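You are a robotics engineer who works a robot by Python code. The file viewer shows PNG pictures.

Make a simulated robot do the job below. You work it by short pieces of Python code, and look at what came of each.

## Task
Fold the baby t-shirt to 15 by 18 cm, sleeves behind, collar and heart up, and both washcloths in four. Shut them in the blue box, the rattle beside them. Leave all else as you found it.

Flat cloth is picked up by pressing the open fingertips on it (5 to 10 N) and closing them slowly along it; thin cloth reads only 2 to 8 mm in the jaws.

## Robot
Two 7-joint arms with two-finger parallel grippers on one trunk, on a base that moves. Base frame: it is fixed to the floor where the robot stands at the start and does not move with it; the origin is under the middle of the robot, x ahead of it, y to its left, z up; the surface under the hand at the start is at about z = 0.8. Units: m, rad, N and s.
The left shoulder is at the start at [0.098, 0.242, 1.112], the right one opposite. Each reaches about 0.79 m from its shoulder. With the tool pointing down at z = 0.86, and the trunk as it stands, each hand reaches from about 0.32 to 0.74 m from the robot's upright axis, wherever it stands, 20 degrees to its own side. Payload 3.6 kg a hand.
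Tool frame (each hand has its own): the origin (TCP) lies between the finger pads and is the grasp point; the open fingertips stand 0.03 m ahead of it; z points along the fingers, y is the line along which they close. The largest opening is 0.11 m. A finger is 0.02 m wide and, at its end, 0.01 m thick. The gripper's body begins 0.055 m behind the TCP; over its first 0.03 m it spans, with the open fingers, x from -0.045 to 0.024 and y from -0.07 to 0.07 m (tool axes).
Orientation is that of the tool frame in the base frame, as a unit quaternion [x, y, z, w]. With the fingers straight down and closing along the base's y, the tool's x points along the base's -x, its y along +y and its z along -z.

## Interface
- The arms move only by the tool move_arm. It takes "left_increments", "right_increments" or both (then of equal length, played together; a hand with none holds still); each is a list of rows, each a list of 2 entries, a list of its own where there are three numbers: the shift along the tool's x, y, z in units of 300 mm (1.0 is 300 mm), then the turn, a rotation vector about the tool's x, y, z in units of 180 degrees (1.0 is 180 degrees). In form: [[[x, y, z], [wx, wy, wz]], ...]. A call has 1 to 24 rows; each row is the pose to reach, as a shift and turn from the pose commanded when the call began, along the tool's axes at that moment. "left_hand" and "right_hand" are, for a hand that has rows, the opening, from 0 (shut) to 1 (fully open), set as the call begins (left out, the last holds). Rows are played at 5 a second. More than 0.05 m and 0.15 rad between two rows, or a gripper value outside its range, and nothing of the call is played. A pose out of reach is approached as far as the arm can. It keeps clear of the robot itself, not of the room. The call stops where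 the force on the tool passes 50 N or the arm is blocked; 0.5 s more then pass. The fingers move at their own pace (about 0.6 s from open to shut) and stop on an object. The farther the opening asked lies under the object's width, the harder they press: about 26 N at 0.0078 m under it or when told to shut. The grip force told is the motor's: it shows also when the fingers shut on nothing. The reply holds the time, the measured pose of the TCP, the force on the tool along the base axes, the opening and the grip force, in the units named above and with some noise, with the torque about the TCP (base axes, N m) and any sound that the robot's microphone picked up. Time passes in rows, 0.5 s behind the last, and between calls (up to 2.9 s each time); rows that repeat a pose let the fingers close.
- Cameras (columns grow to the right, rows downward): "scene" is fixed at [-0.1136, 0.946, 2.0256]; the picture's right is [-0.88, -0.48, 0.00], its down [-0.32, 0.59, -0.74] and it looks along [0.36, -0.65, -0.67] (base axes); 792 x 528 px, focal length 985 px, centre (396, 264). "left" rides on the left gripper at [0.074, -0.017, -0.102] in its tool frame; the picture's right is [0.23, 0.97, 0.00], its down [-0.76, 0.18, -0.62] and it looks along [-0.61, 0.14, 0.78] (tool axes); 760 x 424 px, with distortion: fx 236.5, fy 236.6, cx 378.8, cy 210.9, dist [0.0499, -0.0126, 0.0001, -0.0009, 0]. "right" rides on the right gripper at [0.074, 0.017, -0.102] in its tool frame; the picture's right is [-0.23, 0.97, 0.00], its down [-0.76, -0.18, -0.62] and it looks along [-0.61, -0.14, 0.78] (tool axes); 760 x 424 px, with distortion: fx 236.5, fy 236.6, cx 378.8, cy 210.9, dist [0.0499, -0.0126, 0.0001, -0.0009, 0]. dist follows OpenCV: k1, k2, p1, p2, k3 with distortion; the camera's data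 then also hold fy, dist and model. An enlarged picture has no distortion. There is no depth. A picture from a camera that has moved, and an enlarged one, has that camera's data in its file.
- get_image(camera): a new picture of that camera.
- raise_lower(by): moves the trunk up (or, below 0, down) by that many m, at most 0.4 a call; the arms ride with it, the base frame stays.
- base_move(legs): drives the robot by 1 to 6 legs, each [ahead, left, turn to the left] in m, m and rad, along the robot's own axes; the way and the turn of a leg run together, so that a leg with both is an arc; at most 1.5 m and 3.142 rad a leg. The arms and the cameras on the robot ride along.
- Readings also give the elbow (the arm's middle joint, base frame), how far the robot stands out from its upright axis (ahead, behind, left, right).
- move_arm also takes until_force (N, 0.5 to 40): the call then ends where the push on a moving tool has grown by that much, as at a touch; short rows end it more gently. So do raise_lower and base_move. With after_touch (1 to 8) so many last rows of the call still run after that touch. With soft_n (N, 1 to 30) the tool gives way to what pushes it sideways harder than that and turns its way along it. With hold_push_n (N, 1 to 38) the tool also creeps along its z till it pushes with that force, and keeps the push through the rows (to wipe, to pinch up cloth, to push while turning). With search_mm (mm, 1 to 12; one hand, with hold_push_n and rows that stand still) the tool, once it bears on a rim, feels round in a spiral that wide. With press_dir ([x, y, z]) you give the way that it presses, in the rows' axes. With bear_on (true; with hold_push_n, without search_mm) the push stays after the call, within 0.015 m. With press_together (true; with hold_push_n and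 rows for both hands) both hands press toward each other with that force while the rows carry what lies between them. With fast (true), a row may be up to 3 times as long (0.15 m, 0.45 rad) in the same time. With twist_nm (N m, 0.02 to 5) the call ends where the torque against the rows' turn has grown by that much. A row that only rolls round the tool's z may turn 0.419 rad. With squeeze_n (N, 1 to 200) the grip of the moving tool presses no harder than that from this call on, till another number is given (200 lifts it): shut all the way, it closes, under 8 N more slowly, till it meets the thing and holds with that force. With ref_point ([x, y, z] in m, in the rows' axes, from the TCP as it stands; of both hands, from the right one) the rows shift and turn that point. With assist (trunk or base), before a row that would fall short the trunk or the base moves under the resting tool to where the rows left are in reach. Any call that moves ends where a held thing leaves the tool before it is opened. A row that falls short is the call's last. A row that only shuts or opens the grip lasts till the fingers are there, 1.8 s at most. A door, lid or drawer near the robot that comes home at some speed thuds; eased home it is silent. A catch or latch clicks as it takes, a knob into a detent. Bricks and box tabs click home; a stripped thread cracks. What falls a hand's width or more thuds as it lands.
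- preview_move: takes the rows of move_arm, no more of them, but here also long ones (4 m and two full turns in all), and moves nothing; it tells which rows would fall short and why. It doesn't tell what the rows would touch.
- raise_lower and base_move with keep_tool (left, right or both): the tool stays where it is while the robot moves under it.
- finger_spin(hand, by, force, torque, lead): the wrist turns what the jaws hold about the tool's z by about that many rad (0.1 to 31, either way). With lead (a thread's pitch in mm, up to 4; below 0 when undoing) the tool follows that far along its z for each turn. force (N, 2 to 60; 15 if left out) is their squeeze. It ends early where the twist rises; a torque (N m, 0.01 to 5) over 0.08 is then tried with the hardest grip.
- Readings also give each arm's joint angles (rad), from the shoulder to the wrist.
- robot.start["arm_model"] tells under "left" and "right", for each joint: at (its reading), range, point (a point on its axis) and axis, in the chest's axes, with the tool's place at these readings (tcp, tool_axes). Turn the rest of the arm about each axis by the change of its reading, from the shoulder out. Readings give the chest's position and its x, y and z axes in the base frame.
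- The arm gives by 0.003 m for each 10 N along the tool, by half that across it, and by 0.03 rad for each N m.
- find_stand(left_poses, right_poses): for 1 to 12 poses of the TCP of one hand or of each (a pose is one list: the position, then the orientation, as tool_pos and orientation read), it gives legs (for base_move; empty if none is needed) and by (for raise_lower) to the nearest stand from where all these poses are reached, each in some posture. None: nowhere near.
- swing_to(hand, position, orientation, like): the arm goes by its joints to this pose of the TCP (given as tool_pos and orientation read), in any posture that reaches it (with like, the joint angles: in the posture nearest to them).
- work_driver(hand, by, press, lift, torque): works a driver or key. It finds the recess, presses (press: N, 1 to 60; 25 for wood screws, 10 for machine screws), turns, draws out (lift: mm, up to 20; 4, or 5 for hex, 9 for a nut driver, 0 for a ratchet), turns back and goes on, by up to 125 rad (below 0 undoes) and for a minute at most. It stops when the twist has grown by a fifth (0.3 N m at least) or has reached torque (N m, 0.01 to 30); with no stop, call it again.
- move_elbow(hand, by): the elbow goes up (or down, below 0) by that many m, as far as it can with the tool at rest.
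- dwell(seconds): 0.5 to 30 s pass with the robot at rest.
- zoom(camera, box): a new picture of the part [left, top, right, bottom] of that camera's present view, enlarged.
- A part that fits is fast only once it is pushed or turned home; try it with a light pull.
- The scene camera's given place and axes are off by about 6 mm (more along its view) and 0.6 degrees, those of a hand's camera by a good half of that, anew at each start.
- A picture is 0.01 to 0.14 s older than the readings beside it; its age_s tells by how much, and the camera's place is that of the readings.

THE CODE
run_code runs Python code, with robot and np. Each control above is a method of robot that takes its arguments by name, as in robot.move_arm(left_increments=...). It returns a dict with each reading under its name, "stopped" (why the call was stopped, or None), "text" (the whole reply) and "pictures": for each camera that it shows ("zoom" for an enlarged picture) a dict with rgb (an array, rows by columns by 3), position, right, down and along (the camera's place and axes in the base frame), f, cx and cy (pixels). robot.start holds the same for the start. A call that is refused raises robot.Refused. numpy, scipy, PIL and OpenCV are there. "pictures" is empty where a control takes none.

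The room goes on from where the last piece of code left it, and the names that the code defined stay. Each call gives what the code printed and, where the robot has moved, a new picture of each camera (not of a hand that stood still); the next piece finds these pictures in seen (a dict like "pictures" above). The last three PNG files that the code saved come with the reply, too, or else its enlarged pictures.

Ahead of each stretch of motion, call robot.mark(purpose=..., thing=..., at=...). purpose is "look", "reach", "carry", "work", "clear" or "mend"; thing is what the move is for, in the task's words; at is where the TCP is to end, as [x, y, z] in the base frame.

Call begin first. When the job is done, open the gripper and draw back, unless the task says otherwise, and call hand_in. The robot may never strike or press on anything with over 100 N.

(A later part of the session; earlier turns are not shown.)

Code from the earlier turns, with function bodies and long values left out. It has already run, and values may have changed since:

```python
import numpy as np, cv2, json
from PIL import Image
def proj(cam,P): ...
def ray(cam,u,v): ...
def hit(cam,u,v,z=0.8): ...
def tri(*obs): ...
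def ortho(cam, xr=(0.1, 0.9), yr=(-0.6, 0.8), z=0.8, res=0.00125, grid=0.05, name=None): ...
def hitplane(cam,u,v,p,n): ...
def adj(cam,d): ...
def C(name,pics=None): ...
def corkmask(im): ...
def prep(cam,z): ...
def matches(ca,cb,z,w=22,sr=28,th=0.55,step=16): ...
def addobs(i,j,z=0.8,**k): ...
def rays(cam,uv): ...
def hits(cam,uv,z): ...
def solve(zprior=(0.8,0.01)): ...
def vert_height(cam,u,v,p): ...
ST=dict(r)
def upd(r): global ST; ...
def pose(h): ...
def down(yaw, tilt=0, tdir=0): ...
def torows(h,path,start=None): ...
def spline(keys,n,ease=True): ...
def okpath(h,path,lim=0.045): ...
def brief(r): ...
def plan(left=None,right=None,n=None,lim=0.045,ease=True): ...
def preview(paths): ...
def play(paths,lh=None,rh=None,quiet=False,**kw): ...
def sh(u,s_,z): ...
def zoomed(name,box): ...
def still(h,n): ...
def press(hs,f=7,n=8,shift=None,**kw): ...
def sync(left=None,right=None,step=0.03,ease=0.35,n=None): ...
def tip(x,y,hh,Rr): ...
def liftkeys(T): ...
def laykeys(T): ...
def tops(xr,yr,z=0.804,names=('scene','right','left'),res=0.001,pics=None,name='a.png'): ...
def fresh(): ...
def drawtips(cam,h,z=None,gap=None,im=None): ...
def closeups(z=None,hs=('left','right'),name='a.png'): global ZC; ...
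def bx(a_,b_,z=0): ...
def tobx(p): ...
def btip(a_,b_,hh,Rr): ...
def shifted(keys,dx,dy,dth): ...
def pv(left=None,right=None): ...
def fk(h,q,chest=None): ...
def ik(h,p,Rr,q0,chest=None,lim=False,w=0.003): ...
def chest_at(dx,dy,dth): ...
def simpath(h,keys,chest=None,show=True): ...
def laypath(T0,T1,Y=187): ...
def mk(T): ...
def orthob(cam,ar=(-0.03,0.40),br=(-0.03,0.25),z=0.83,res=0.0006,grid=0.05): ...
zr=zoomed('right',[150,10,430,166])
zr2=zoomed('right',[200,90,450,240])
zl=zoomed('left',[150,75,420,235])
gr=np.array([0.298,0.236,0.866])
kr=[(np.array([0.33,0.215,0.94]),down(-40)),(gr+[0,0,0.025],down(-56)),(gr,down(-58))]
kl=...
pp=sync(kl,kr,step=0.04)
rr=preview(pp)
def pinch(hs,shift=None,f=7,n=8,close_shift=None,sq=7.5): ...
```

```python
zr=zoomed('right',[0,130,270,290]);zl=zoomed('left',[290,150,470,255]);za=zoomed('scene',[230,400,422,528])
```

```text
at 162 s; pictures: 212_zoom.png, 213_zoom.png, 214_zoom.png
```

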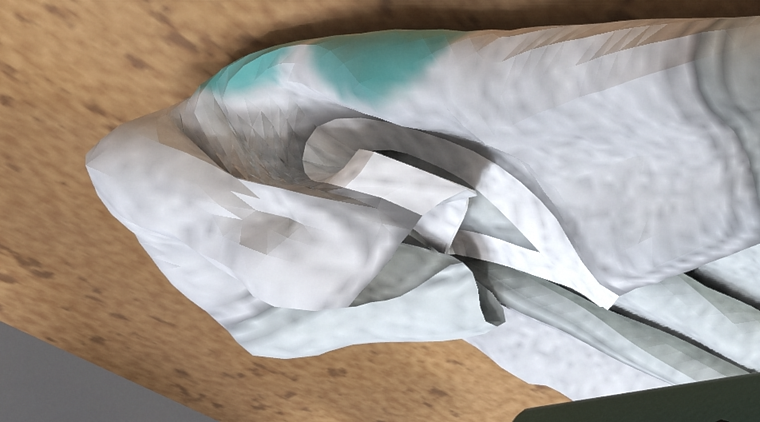

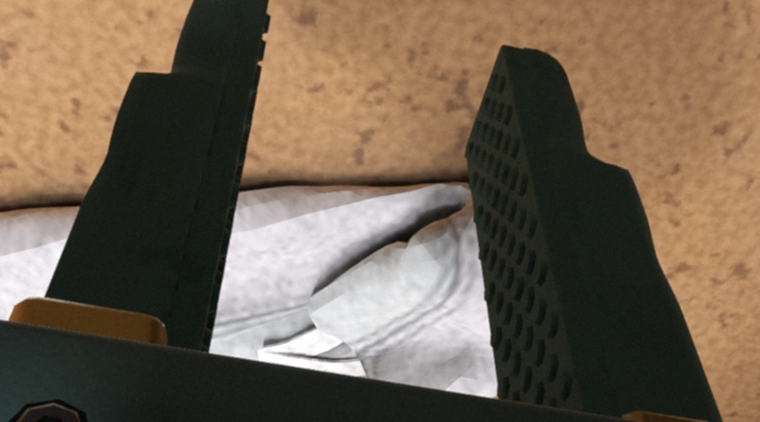

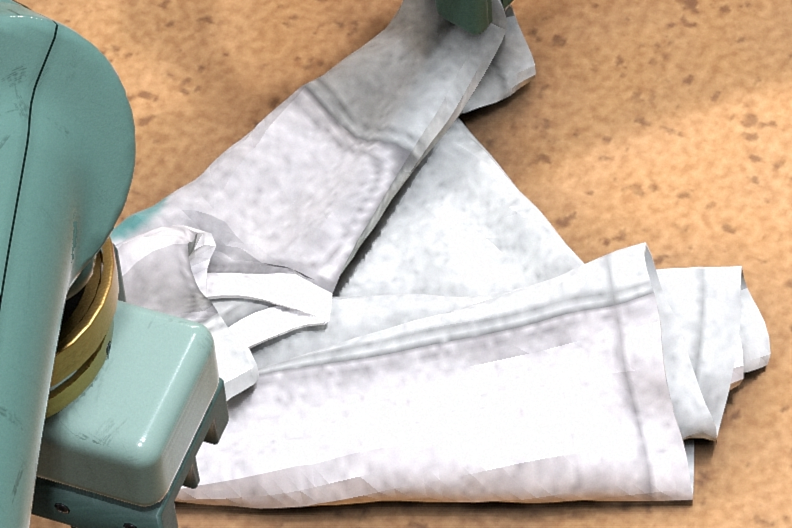

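```python
print('cuff corner',tri((zl,312,300),(za,257,380),(zr,490,322)),tri((zl,312,300),(za,257,380)))
print('edge far',tri((zl,410,243),(zr,255,355)), tri((zl,465,205),(zr,255,355)))
print('collar N tip',tri((za,331,322),(zr,610,308)),tri((zl,262,350),(zr,610,308)))
print('collar F tip',tri((za,214,240),(zr,474,194)))
print('shoulder pt',tri((zl,355,352),(zr,440,255)),tri((zl,355,352),(zr,352,305)))
```

```text
cuff corner (array([0.4122, 0.2906, 0.8213]), array([0.0044, 0.0033, 0.0034])) (array([0.4123, 0.2866, 0.8166]), array([0.0034, 0.0034]))
edge far (array([0.4324, 0.3456, 0.836 ]), array([0.0075, 0.0075])) (array([0.4365, 0.3621, 0.8305]), array([0.0004, 0.0004]))
collar N tip (array([0.4047, 0.2531, 0.8195]), array([0.0003, 0.0003])) (array([0.4016, 0.2567, 0.8165]), array([0.0012, 0.0012]))
collar F tip (array([0.4577, 0.2465, 0.8262]), array([0.0003, 0.0003]))
shoulder pt (array([0.4382, 0.2774, 0.8227]), array([0.0057, 0.0057])) (array([0.4363, 0.2928, 0.8383]), array([0.0095, 0.0095]))
at 162 s; pictures: none, as the robot has not moved
```

```python
gl=np.array([0.428,0.308,0.878])
robot.mark(purpose='mend',thing='baby t-shirt',at=[0.428,0.308,0.845])
pp=sync([(np.array([0.415,0.345,0.94]),down(68)),(gl+[0,0.002,0.02],down(57)),(gl,down(55))],None,step=0.04);rr=preview(pp)
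if 'every row' in rr['text']:
    r=play(pp,lh=0.036);closeups(0.82,hs=('left',));zr=zoomed('right',[0,130,270,290]);Image.fromarray(zr['rgb']).save('b.png')
```

```text
8 every row is in reach
t 164.0 stopped None
  left [0.4278 0.3067 0.8776] [ 0.888  0.46  -0.001  0.001] F [-0.2, 0.0, 0.4] gap 0.037 grip 0.0 elb [0.2559, 0.5309, 0.9998] q [1.382, 0.126, -1.072, 1.318, 1.929, -2.36, -0.298]
  right [0.4289 0.1092 0.8607] [ 0.997 -0.071 -0.003  0.001] F [0.1, 0.0, -0.3] gap 0.0048 grip 13.9 elb [0.2429, -0.1099, 1.0771] q [1.669, 0.569, -1.58, 1.527, -2.236, 1.808, 0.543]
  > left joints allow a turn about the tool's z of: [2.793, -3.491]
at 164 s; pictures: scene, left, a.png, b.png
```

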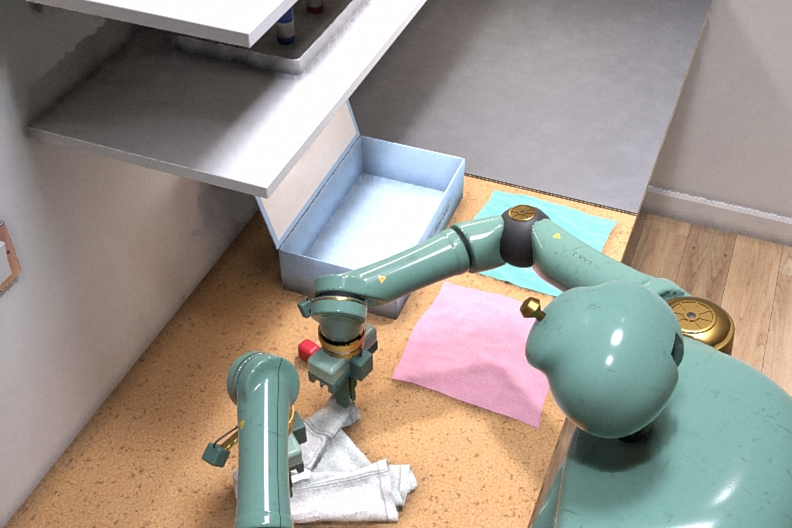

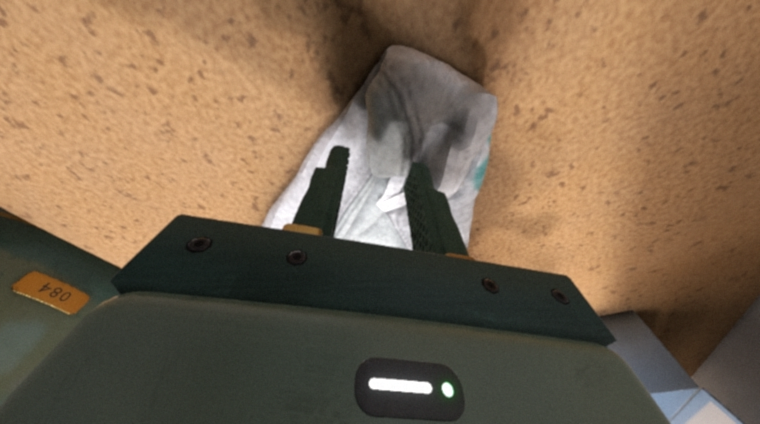

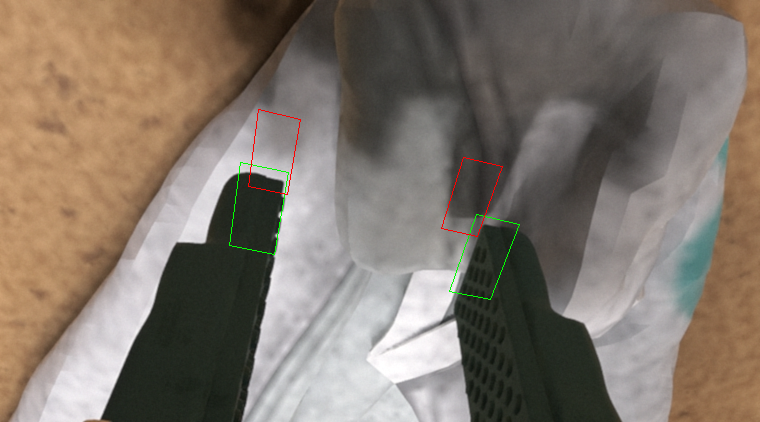

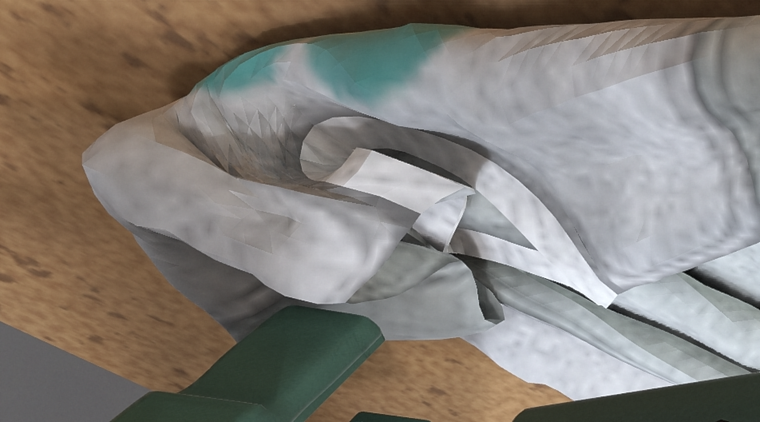

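```python
p,Rl=pose('left');t=p+Rl.apply([-0.005,0.002,0]);t[2]=0.846
r=play(sync([(t,Rl)],None,step=0.012),until_force=4)
r=upd(robot.move_arm(left_increments=still('left',8),left_hand=0.0,squeeze_n=7.5));brief(r)
closeups(hs=('left',),name='c.png')
if ST['left_finger_gap']>0.002:
    p,Rl=pose('left')
    r=play(sync([(p+[0,0.01,0.03],down(57)),(p+[0.0,0.055,0.06],down(65))],None,step=0.02),lh=0,squeeze_n=18)
    closeups(hs=('left',));zr=zoomed('right',[0,100,340,300]);Image.fromarray(zr['rgb']).save('b.png')
```

```text
t 165.6 stopped None
  left [0.4267 0.3029 0.8463] [ 0.888  0.46  -0.001  0.001] F [0.1, 0.2, 0.5] gap 0.037 grip 0.2 elb [0.248, 0.5251, 0.9809] q [1.316, 0.106, -1.066, 1.293, 1.812, -2.293, -0.368]
  right [0.4291 0.1093 0.8606] [ 0.997 -0.071 -0.003  0.001] F [0.2, 0.1, -0.1] gap 0.0048 grip 14.0 elb [0.2429, -0.1099, 1.0771] q [1.669, 0.569, -1.58, 1.529, -2.236, 1.808, 0.543]
  > left joints allow a turn about the tool's z of: [2.793, -3.491]
t 170.0 stopped None
  left [0.427  0.3022 0.8468] [ 0.888  0.46   0.001 -0.001] F [0.2, 0.3, 0.3] gap 0.0045 grip 9.3 elb [0.249, 0.524, 0.982] q [1.321, 0.103, -1.07, 1.288, 1.813, -2.295, -0.367]
  right [0.429  0.1093 0.8606] [ 0.997 -0.071 -0.003  0.001] F [0.1, 0.2, -0.1] gap 0.0048 grip 14.3 elb [0.2429, -0.1099, 1.0771] q [1.669, 0.569, -1.58, 1.529, -2.236, 1.808, 0.543]
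  > left joints allow a turn about the tool's z of: [2.793, -3.491]
t 171.6 stopped None
  left [0.4267 0.3575 0.9066] [ 0.842  0.539 -0.001  0.003] F [-0.1, -0.1, 0.1] gap 0.0042 grip 15.1 elb [0.2559, 0.5801, 1.0211] q [1.443, 0.284, -1.094, 1.445, 2.079, -2.389, -0.091]
  right [0.429  0.1094 0.8604] [ 0.997 -0.071 -0.003  0.001] F [0.1, 0.1, -0.1] gap 0.0048 grip 14.5 elb [0.2429, -0.1099, 1.0771] q [1.665, 0.569, -1.58, 1.525, -2.236, 1.806, 0.543]
  > left joints allow a turn about the tool's z of: [3.142, -3.84]
at 172 s; pictures: scene, left, c.png, a.png, b.png
```

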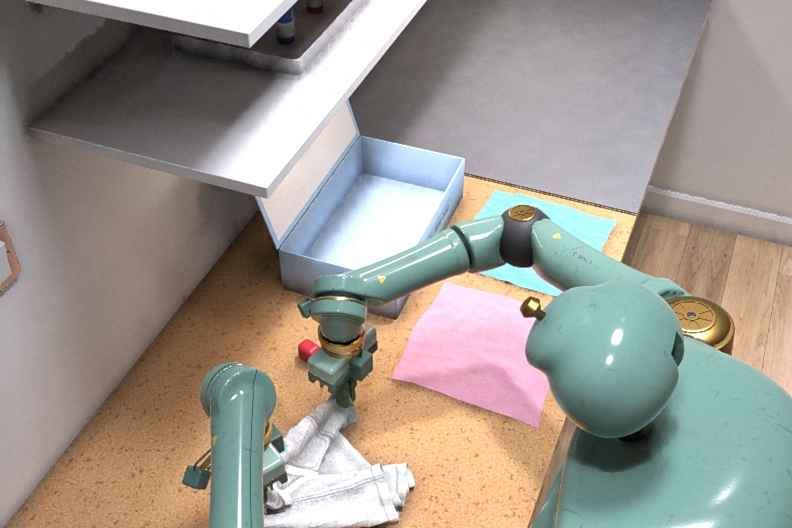

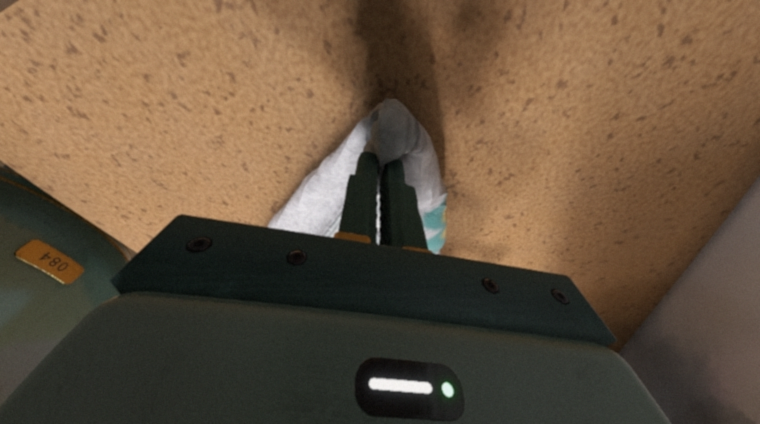

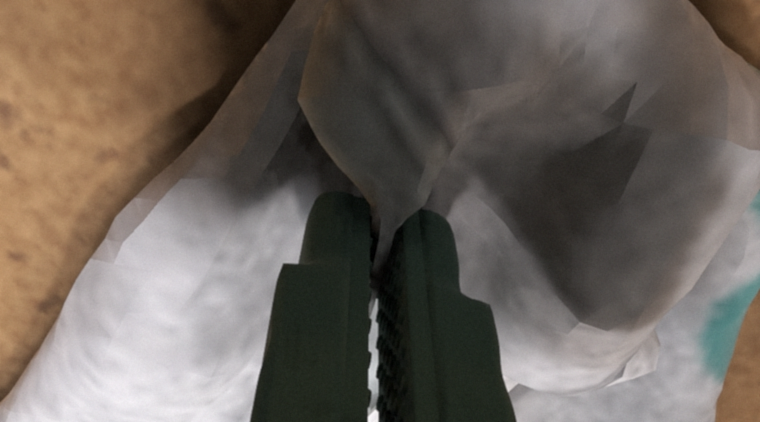

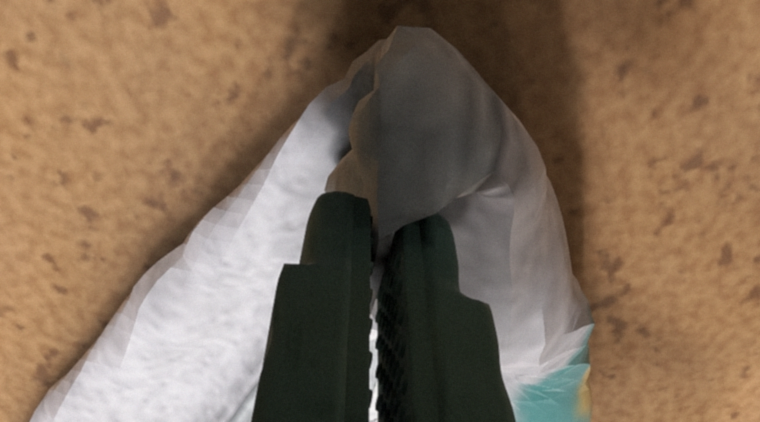

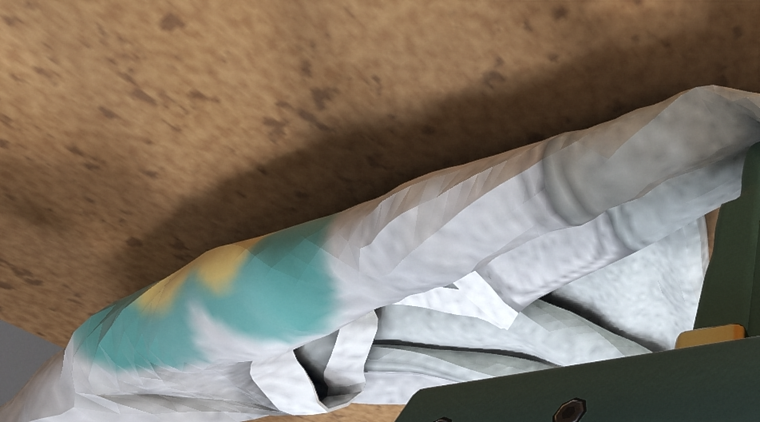

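```python
kl=[tip(0.39,0.385,0.15,down(45,4,0)),tip(0.30,0.41,0.28,down(20,10,0)),tip(0.22,0.422,0.37,down(0,14,0))]
kr=[tip(0.39,0.11,0.14,down(-5,4,0)),tip(0.30,0.113,0.28,down(-2,10,0)),tip(0.22,0.116,0.37,down(0,14,0))]
robot.mark(purpose='mend',thing='baby t-shirt',at=list(kr[-1][0]))
pp=sync(kl,kr,step=0.032);rr=preview(pp)
if 'every row' in rr['text']:
    r=play(pp)
    za=zoomed('scene',[310,250,640,528])
```

```text
18 left hand would fall short: row 17, 18 (row 17: joint 1, 5 at its end (1 is at the shoulder); short by 0.01 m and 0.017 rad; another posture of the arm reaches the last pose; with assist the robot looks for a place from which the rows are in reach)
at 172 s; pictures: scene
```

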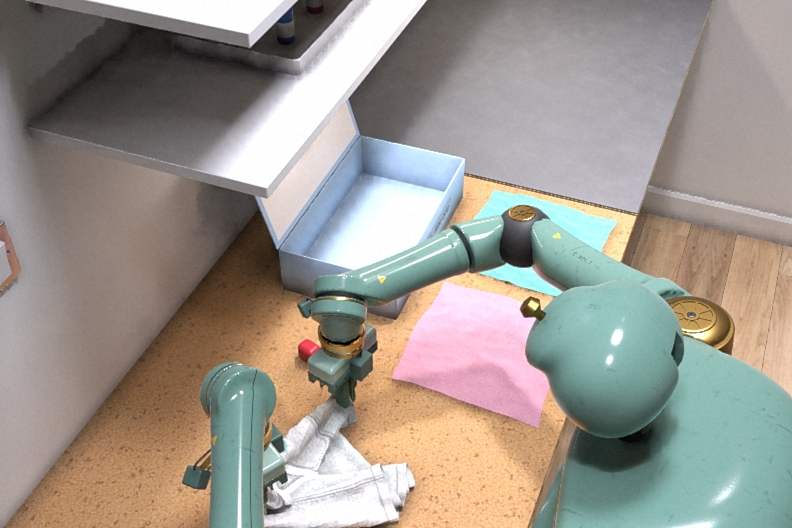

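```python
for T,xx,hh in [(20,0.23,0.36),(25,0.24,0.36),(22,0.24,0.345),(30,0.26,0.35)]:
    kl=[tip(0.39,0.385,0.15,down(45,T*0.3,0)),tip(0.31,0.41,0.275,down(20,T*0.75,0)),tip(xx,0.422,hh,down(0,T,0))]
    kr=[tip(0.39,0.11,0.14,down(-5,T*0.3,0)),tip(0.31,0.113,0.275,down(-2,T*0.75,0)),tip(xx,0.116,hh,down(0,T,0))]
    pp=sync(kl,kr,step=0.032);rr=preview(pp)
    if 'every row' in rr['text']:
        r=play(pp)
        za=zoomed('scene',[310,250,640,528]);break
```

```text
17 every row is in reach
t 175.5 stopped None
  left [0.2192 0.4214 1.1881] [0.985 0.002 0.175 0.   ] F [1.0, -2.5, 0.3] gap 0.0042 grip 15.1 elb [0.1401, 0.7011, 1.2918] q [2.56, 0.719, -1.391, 2.173, 2.859, -2.18, -0.85]
  right [0.2205 0.1154 1.1898] [ 0.985  0.004  0.172 -0.002] F [-0.3, 2.3, 0.3] gap 0.0048 grip 14.0 elb [0.1631, -0.1558, 1.2659] q [2.414, 0.737, -1.218, 2.18, -1.972, 2.381, 0.66]
  > left joints allow a turn about the tool's z of: [2.094, -4.189]
  > right joints allow a turn about the tool's z of: [2.618, -3.665]
at 176 s; pictures: scene, right, left, 231_zoom.png
```

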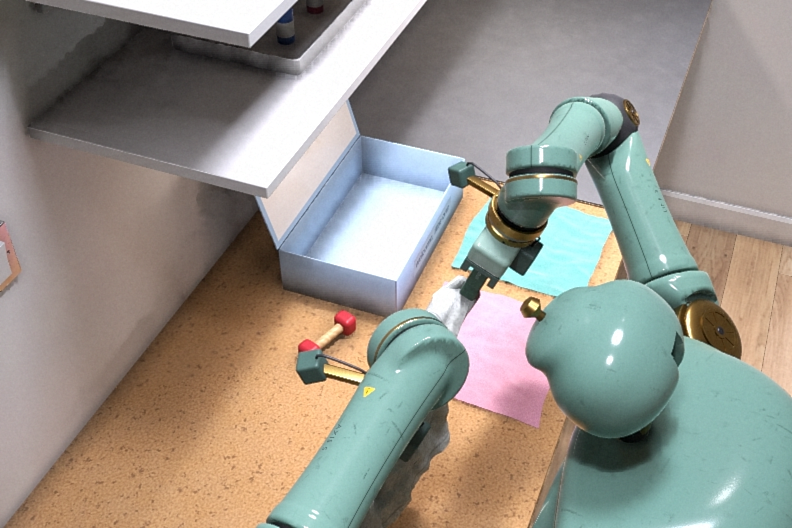

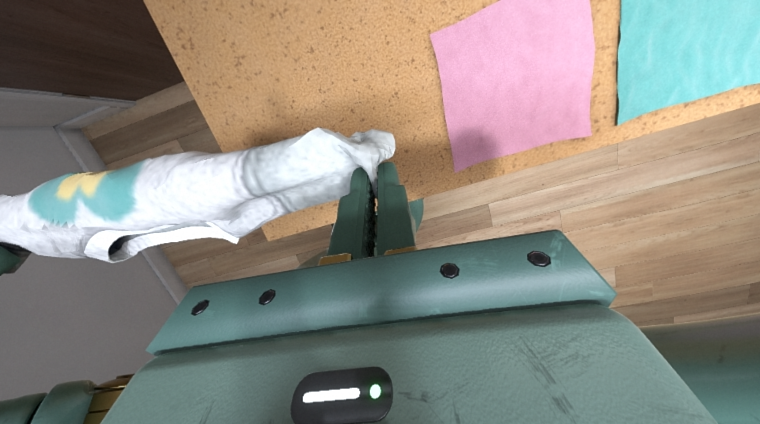

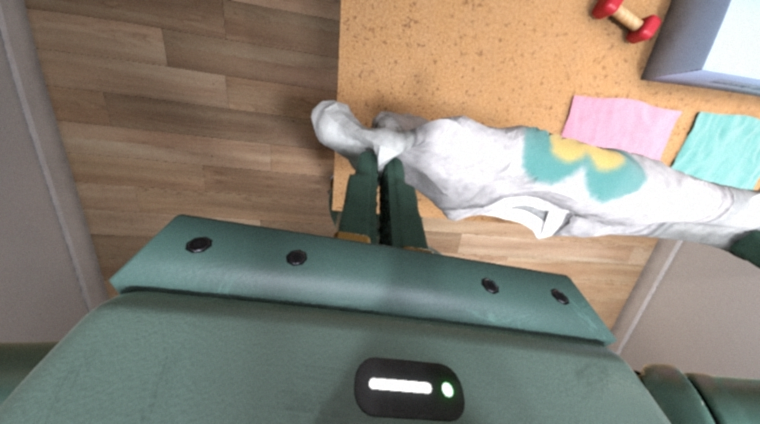

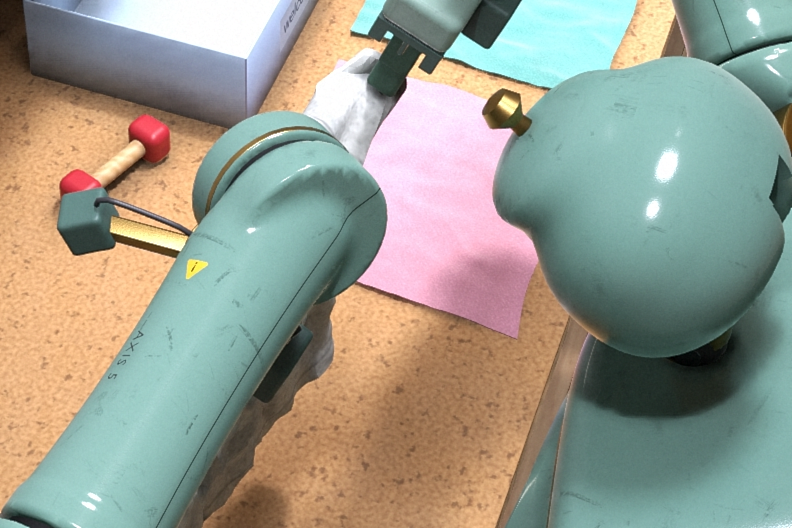

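```python
pts=[(0.185,0.305,18),(0.195,0.262,15),(0.265,0.21,10),(0.35,0.14,4),(0.425,0.07,-3),(0.45,0.035,-6)]
kl=[tip(x_,0.419,h_,down(0,T,0)) for x_,h_,T in pts];kr=[tip(x_,0.119,h_,down(0,T,0)) for x_,h_,T in pts]
robot.mark(purpose='mend',thing='baby t-shirt',at=list(kr[-1][0]))
pp=sync(kl,kr,step=0.03);rr=preview(pp)
if 'every row' in rr['text']:
    r=play(pp)
    F=fresh();tops((0.1,0.6),(0.03,0.5),z=0.81,pics=F)
```

```text
22 every row is in reach
t 181.8 stopped None
  left [0.4533 0.4185 0.8639] [ 0.999 -0.004 -0.053 -0.001] F [-0.2, -0.7, 0.4] gap 0.0041 grip 15.0 elb [0.259, 0.6128, 1.0701] q [1.648, 0.401, -1.517, 1.246, 2.159, -1.95, -1.676]
  right [0.4538 0.1175 0.8635] [ 0.999 -0.003 -0.051  0.001] F [0.0, 0.9, 0.1] gap 0.0046 grip 14.4 elb [0.259, -0.0751, 1.0849] q [1.709, 0.449, -1.625, 1.278, -2.135, 1.859, 0.25]
  > left joints allow a turn about the tool's z of: [1.745, -5.236]
  > right joints allow a turn about the tool's z of: [2.967, -3.316]
at 182 s; pictures: scene, right, left, a.png
```

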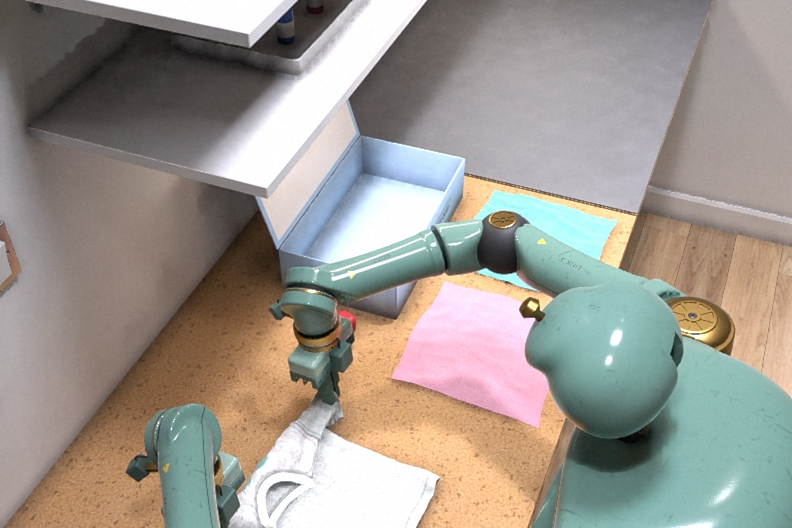

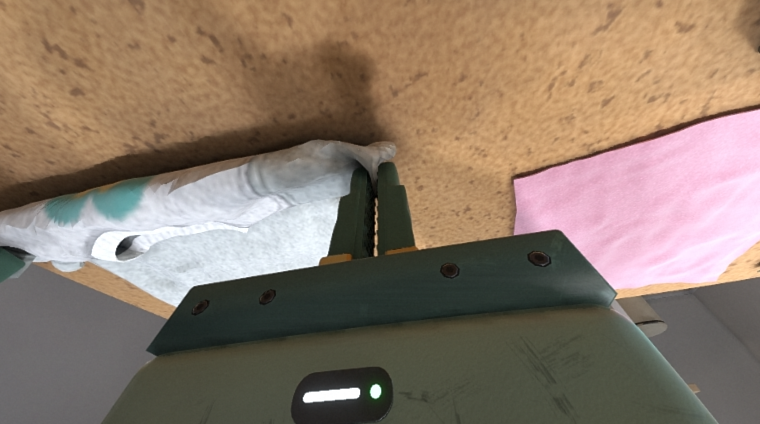

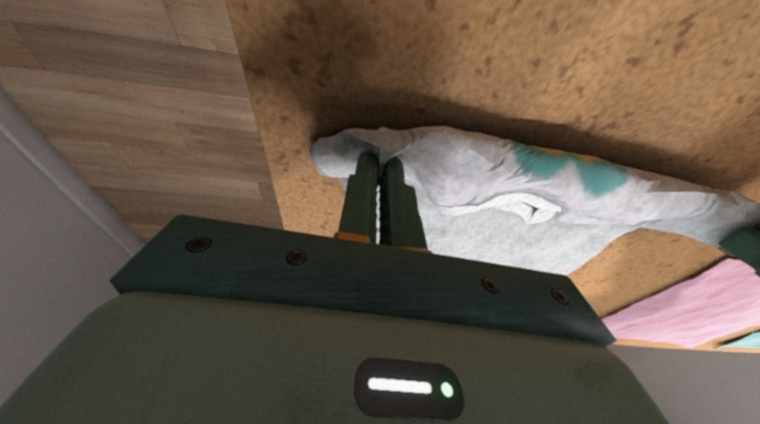

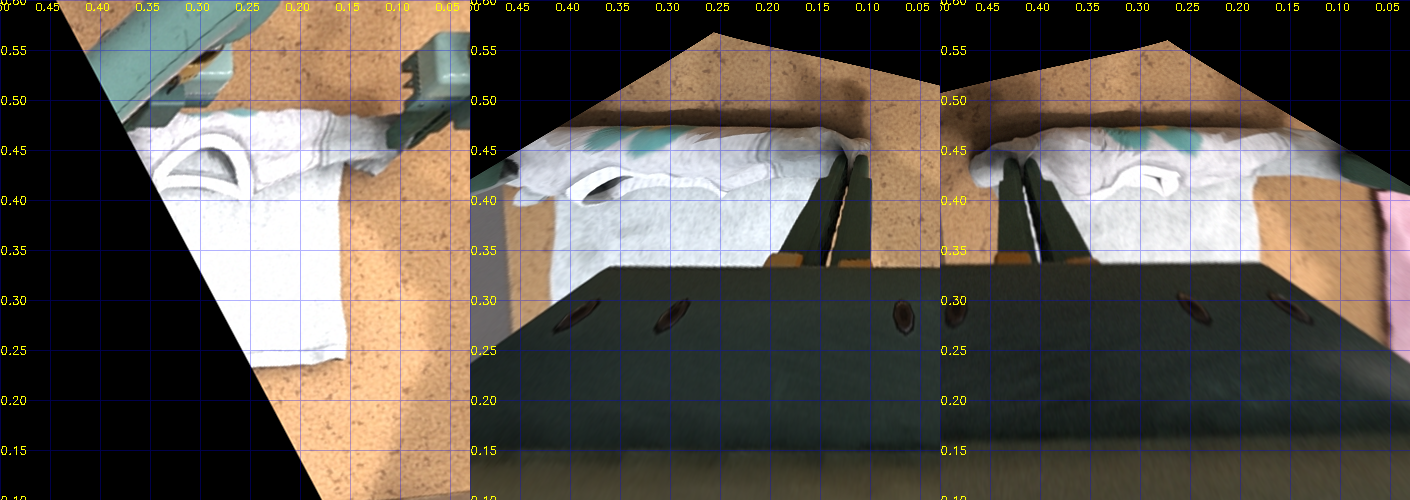

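```python
robot.mark(purpose='clear',thing='baby t-shirt',at=[0.42,0.16,0.94])
pl,Rl=pose('left');pr,Rr_=pose('right')
r=play({'left':[(pl+[0.003*i,0.001*i,-0.005*i],Rl) for i in range(1,4)],'right':[(pr+[0.003*i,-0.001*i,-0.005*i],Rr_) for i in range(1,4)]},quiet=True)
pl,Rl=pose('left');pr,Rr_=pose('right')
r=play({'left':[(pl,Rl)]*2,'right':[(pr,Rr_)]*2},lh=0.034,rh=0.034,quiet=True)
kl=[(pl+[0,0,0.05],down(5)),(np.array([0.44,0.41,0.945]),down(50)),(np.array([0.42,0.40,0.94]),down(90))]
kr=[(pr+[0,0,0.05],down(-5)),(np.array([0.44,0.14,0.945]),down(-50)),(np.array([0.42,0.165,0.94]),down(-90))]
pp=sync(kl,kr,step=0.04);rr=preview(pp)
if 'every row' in rr['text']:
    r=play(pp)
    F=fresh();tops((0.18,0.58),(0.03,0.5),z=0.81,pics=F)
    zl=zoomed('left',[250,60,510,230]);zr=zoomed('right',[250,60,510,230]);Image.fromarray(np.vstack([zl['rgb'],zr['rgb']])).save('b.png')
```

```text
16 every row is in reach
t 187.4 stopped None
  left [0.4198 0.3992 0.9395] [ 0.707  0.707  0.001 -0.001] F [0.1, 0.1, 0.4] gap 0.0342 grip 0.0 elb [0.25, 0.631, 1.166] q [2.009, 0.461, -1.822, 1.546, 2.292, -1.714, -0.005]
  right [0.4194 0.1643 0.9399] [ 0.708 -0.706  0.003 -0.001] F [0.1, -0.4, 0.1] gap 0.0337 grip 0.2 elb [0.2598, -0.0741, 1.0868] q [1.689, 0.442, -1.361, 1.543, -2.423, 2.152, 1.906]
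  > left joints allow a turn about the tool's z of: [3.665, -3.491]
  > right joints allow a turn about the tool's z of: [1.396, -5.061]
at 187 s; pictures: scene, right, left, a.png, b.png
```

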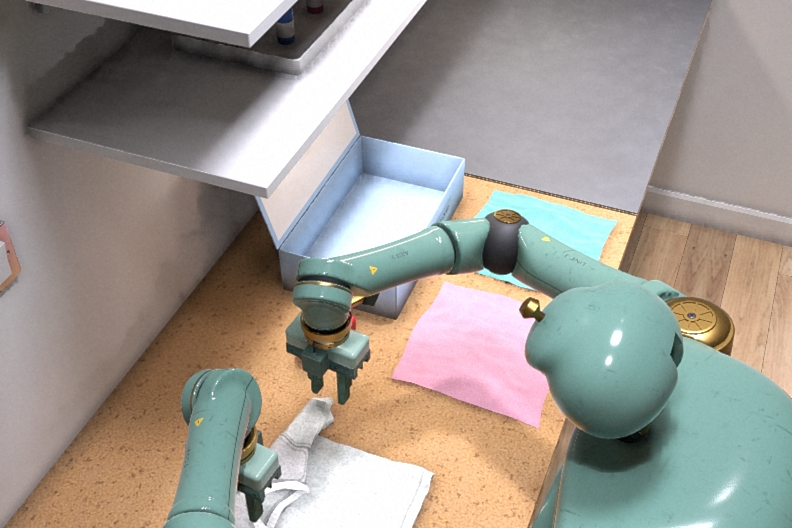

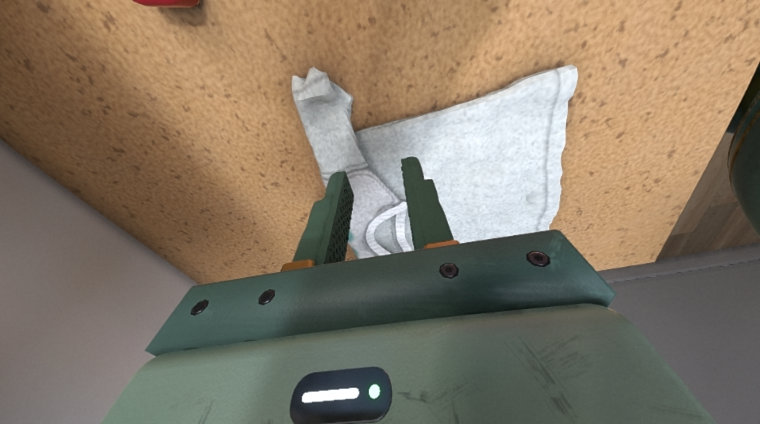

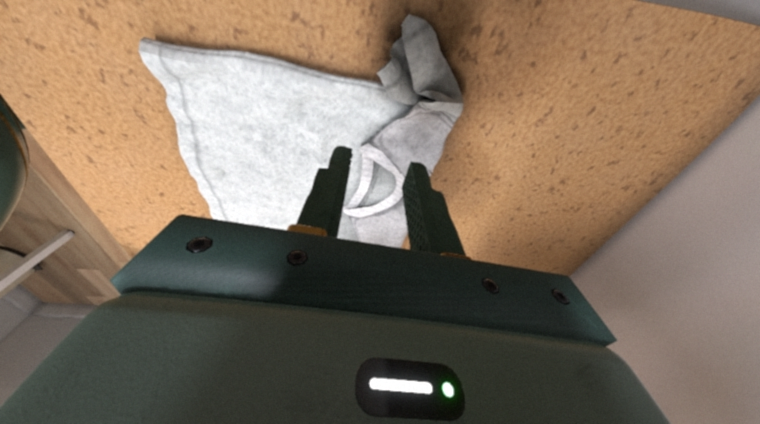

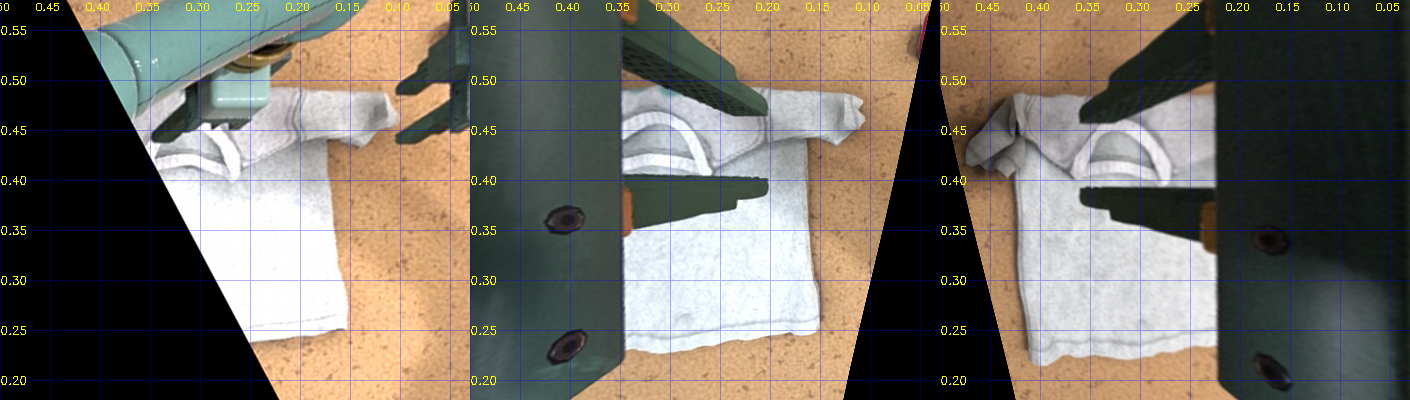

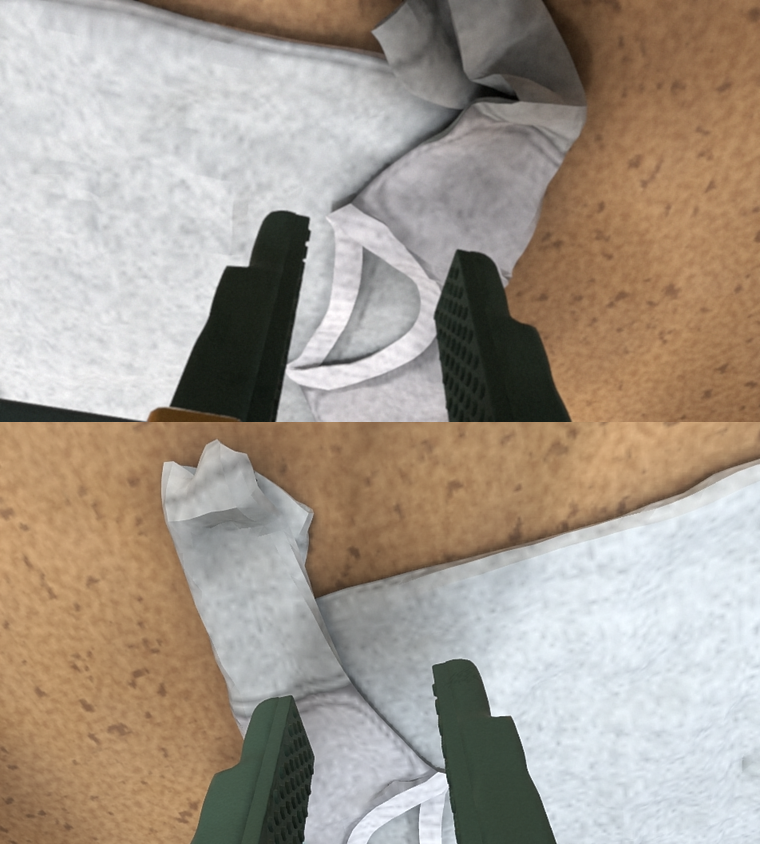

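```python
gl=np.array([0.441,0.390,0.856]);gr=np.array([0.436,0.222,0.856])
robot.mark(purpose='mend',thing='baby t-shirt',at=[0.436,0.222,0.835])
pp=sync([(gl+[-0.002,0.002,0.03],down(77)),(gl,down(75))],[(gr+[-0.002,-0.008,0.03],down(-77)),(gr,down(-75))],step=0.035);rr=preview(pp)
if 'every row' in rr['text']:
    r=play(pp);closeups(0.806)
```

```text
4 every row is in reach
t 188.7 stopped None
  left [0.4413 0.3899 0.8564] [ 0.793  0.609  0.001 -0.002] F [-0.3, -0.1, 0.5] gap 0.0342 grip 0.0 elb [0.262, 0.609, 1.1079] q [1.803, 0.387, -1.801, 1.393, 2.103, -1.618, -0.358]
  right [0.4358 0.2231 0.8558] [ 0.793 -0.609 -0.004  0.002] F [0.0, -0.2, 0.1] gap 0.0337 grip 0.2 elb [0.2692, -0.013, 1.0461] q [1.566, 0.243, -1.429, 1.307, -2.435, 1.951, 1.724]
  > left joints allow a turn about the tool's z of: [2.793, -3.84]
  > right joints allow a turn about the tool's z of: [1.396, -4.887]
at 189 s; pictures: scene, right, left, a.png
```

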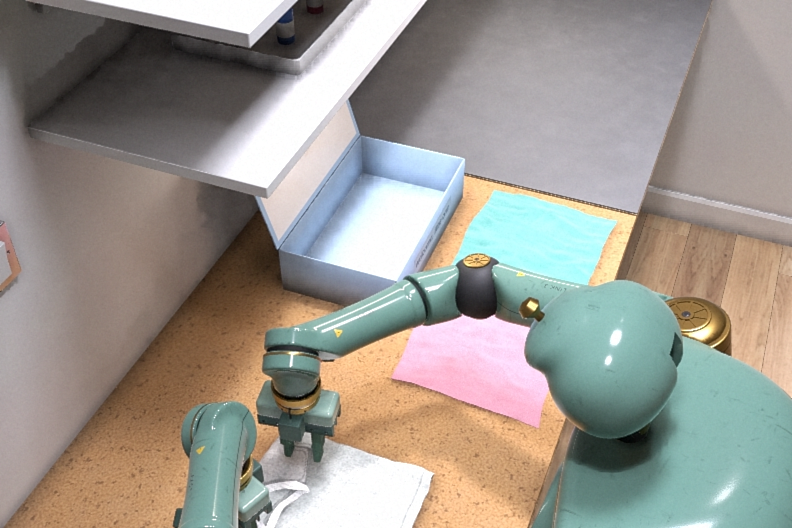

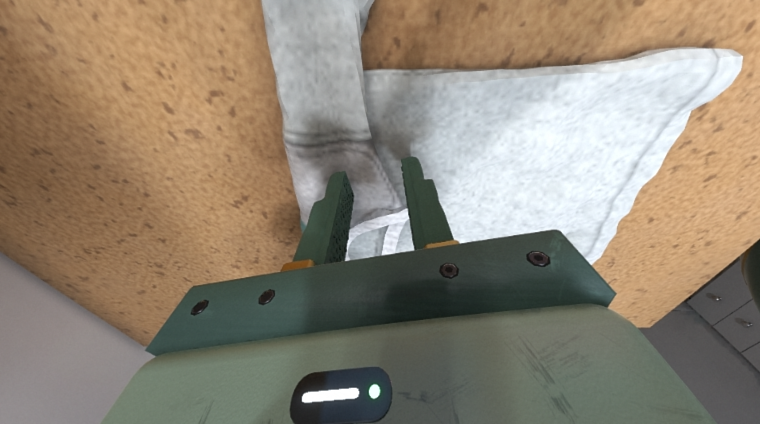

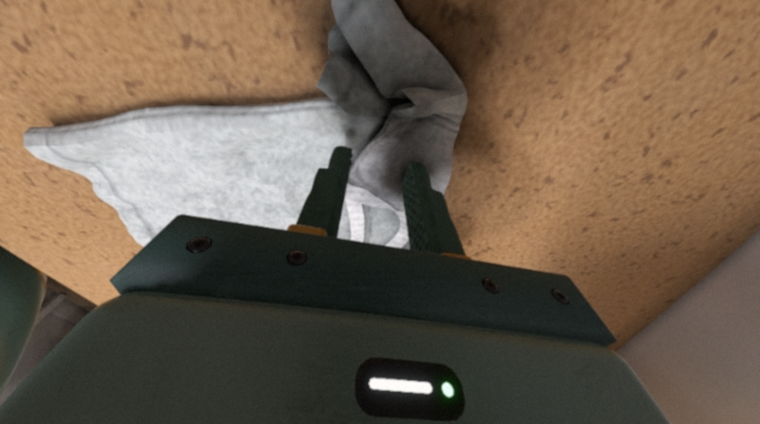

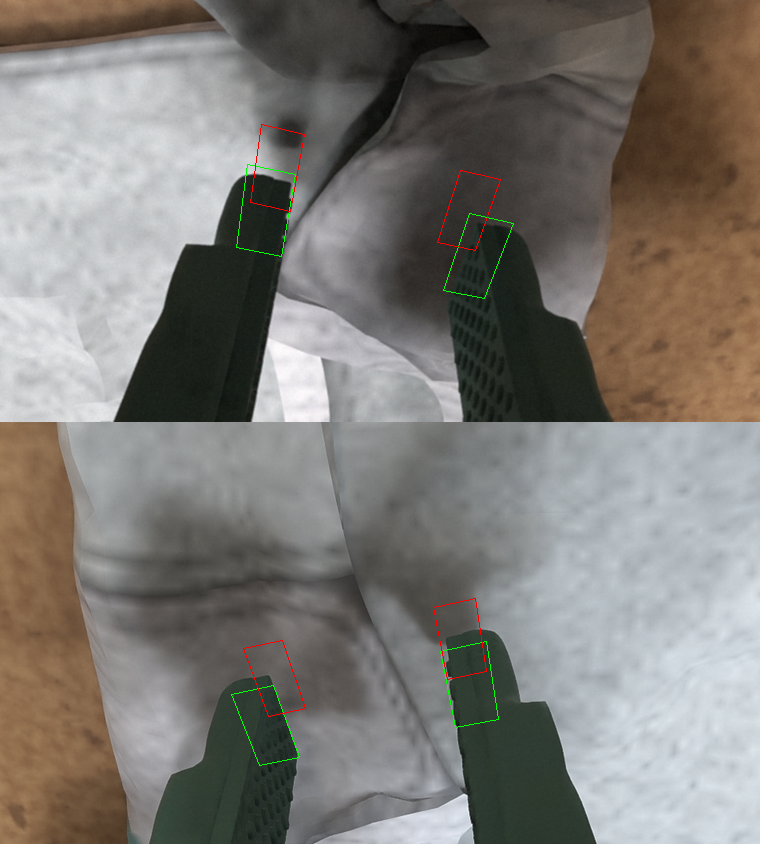

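```python
r=pinch(['left','right'],shift={'left':[0.001,0,-0.016],'right':[0.005,0.001,-0.014]},f=3.5,n=8,close_shift={'left':[0.008,-0.002,0],'right':[0.008,0.002,0]})
closeups()
```

```text
t 190.5 stopped None
  left [0.4422 0.3899 0.8318] [ 0.793  0.609  0.001 -0.001] F [0.0, 0.0, 1.1] gap 0.0342 grip 0.0 elb [0.2629, 0.606, 1.093] q [1.752, 0.377, -1.803, 1.365, 2.049, -1.58, -0.38]
  right [0.4404 0.2234 0.8336] [ 0.793 -0.609 -0.002  0.   ] F [0.5, -0.1, 3.5] gap 0.0337 grip 0.7 elb [0.2671, -0.009, 1.0341] q [1.525, 0.229, -1.431, 1.264, -2.447, 1.899, 1.724]
  > left joints allow a turn about the tool's z of: [2.793, -3.665]
  > right joints allow a turn about the tool's z of: [1.396, -4.887]
t 191.5 stopped None
  left [0.4417 0.3901 0.8308] [0.793 0.609 0.002 0.   ] F [0.3, 0.1, 2.0] gap 0.0342 grip 0.1 elb [0.263, 0.6061, 1.0919] q [1.751, 0.379, -1.803, 1.368, 2.044, -1.576, -0.379]
  right [0.4404 0.2235 0.8336] [ 0.793 -0.609 -0.001 -0.001] F [0.6, -0.1, 3.1] gap 0.0337 grip 0.1 elb [0.2671, -0.009, 1.0341] q [1.525, 0.229, -1.431, 1.264, -2.447, 1.899, 1.724]
  > left joints allow a turn about the tool's z of: [2.793, -3.665]
t 192.5 stopped None
  left [0.442  0.39   0.8304] [0.793 0.609 0.002 0.   ] F [-0.7, 0.4, 3.6] gap 0.0342 grip 0.1 elb [0.263, 0.6061, 1.0919] q [1.749, 0.377, -1.803, 1.367, 2.044, -1.576, -0.38]
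  right [0.4403 0.2234 0.8336] [ 0.793 -0.609 -0.001 -0.001] F [0.5, -0.3, 2.9] gap 0.0337 grip 0.2 elb [0.2671, -0.009, 1.0341] q [1.525, 0.229, -1.431, 1.264, -2.447, 1.899, 1.724]
  > left joints allow a turn about the tool's z of: [2.793, -3.665]
t 194.9 stopped None
  left [0.4493 0.3877 0.8305] [0.793 0.609 0.002 0.001] F [-0.7, 0.2, 3.6] gap 0.0046 grip 7.7 elb [0.264, 0.5998, 1.09] q [1.742, 0.358, -1.794, 1.321, 2.047, -1.58, -0.401]
  right [0.4481 0.2261 0.8337] [ 0.794 -0.607 -0.003 -0.001] F [-0.4, -0.3, 3.5] gap 0.0027 grip 9.9 elb [0.268, -0.0011, 1.0349] q [1.531, 0.202, -1.431, 1.208, -2.438, 1.89, 1.695]
  > left joints allow a turn about the tool's z of: [2.618, -3.84]
  > right joints allow a turn about the tool's z of: [1.396, -4.887]
at 195 s; pictures: scene, right, left, a.png
```

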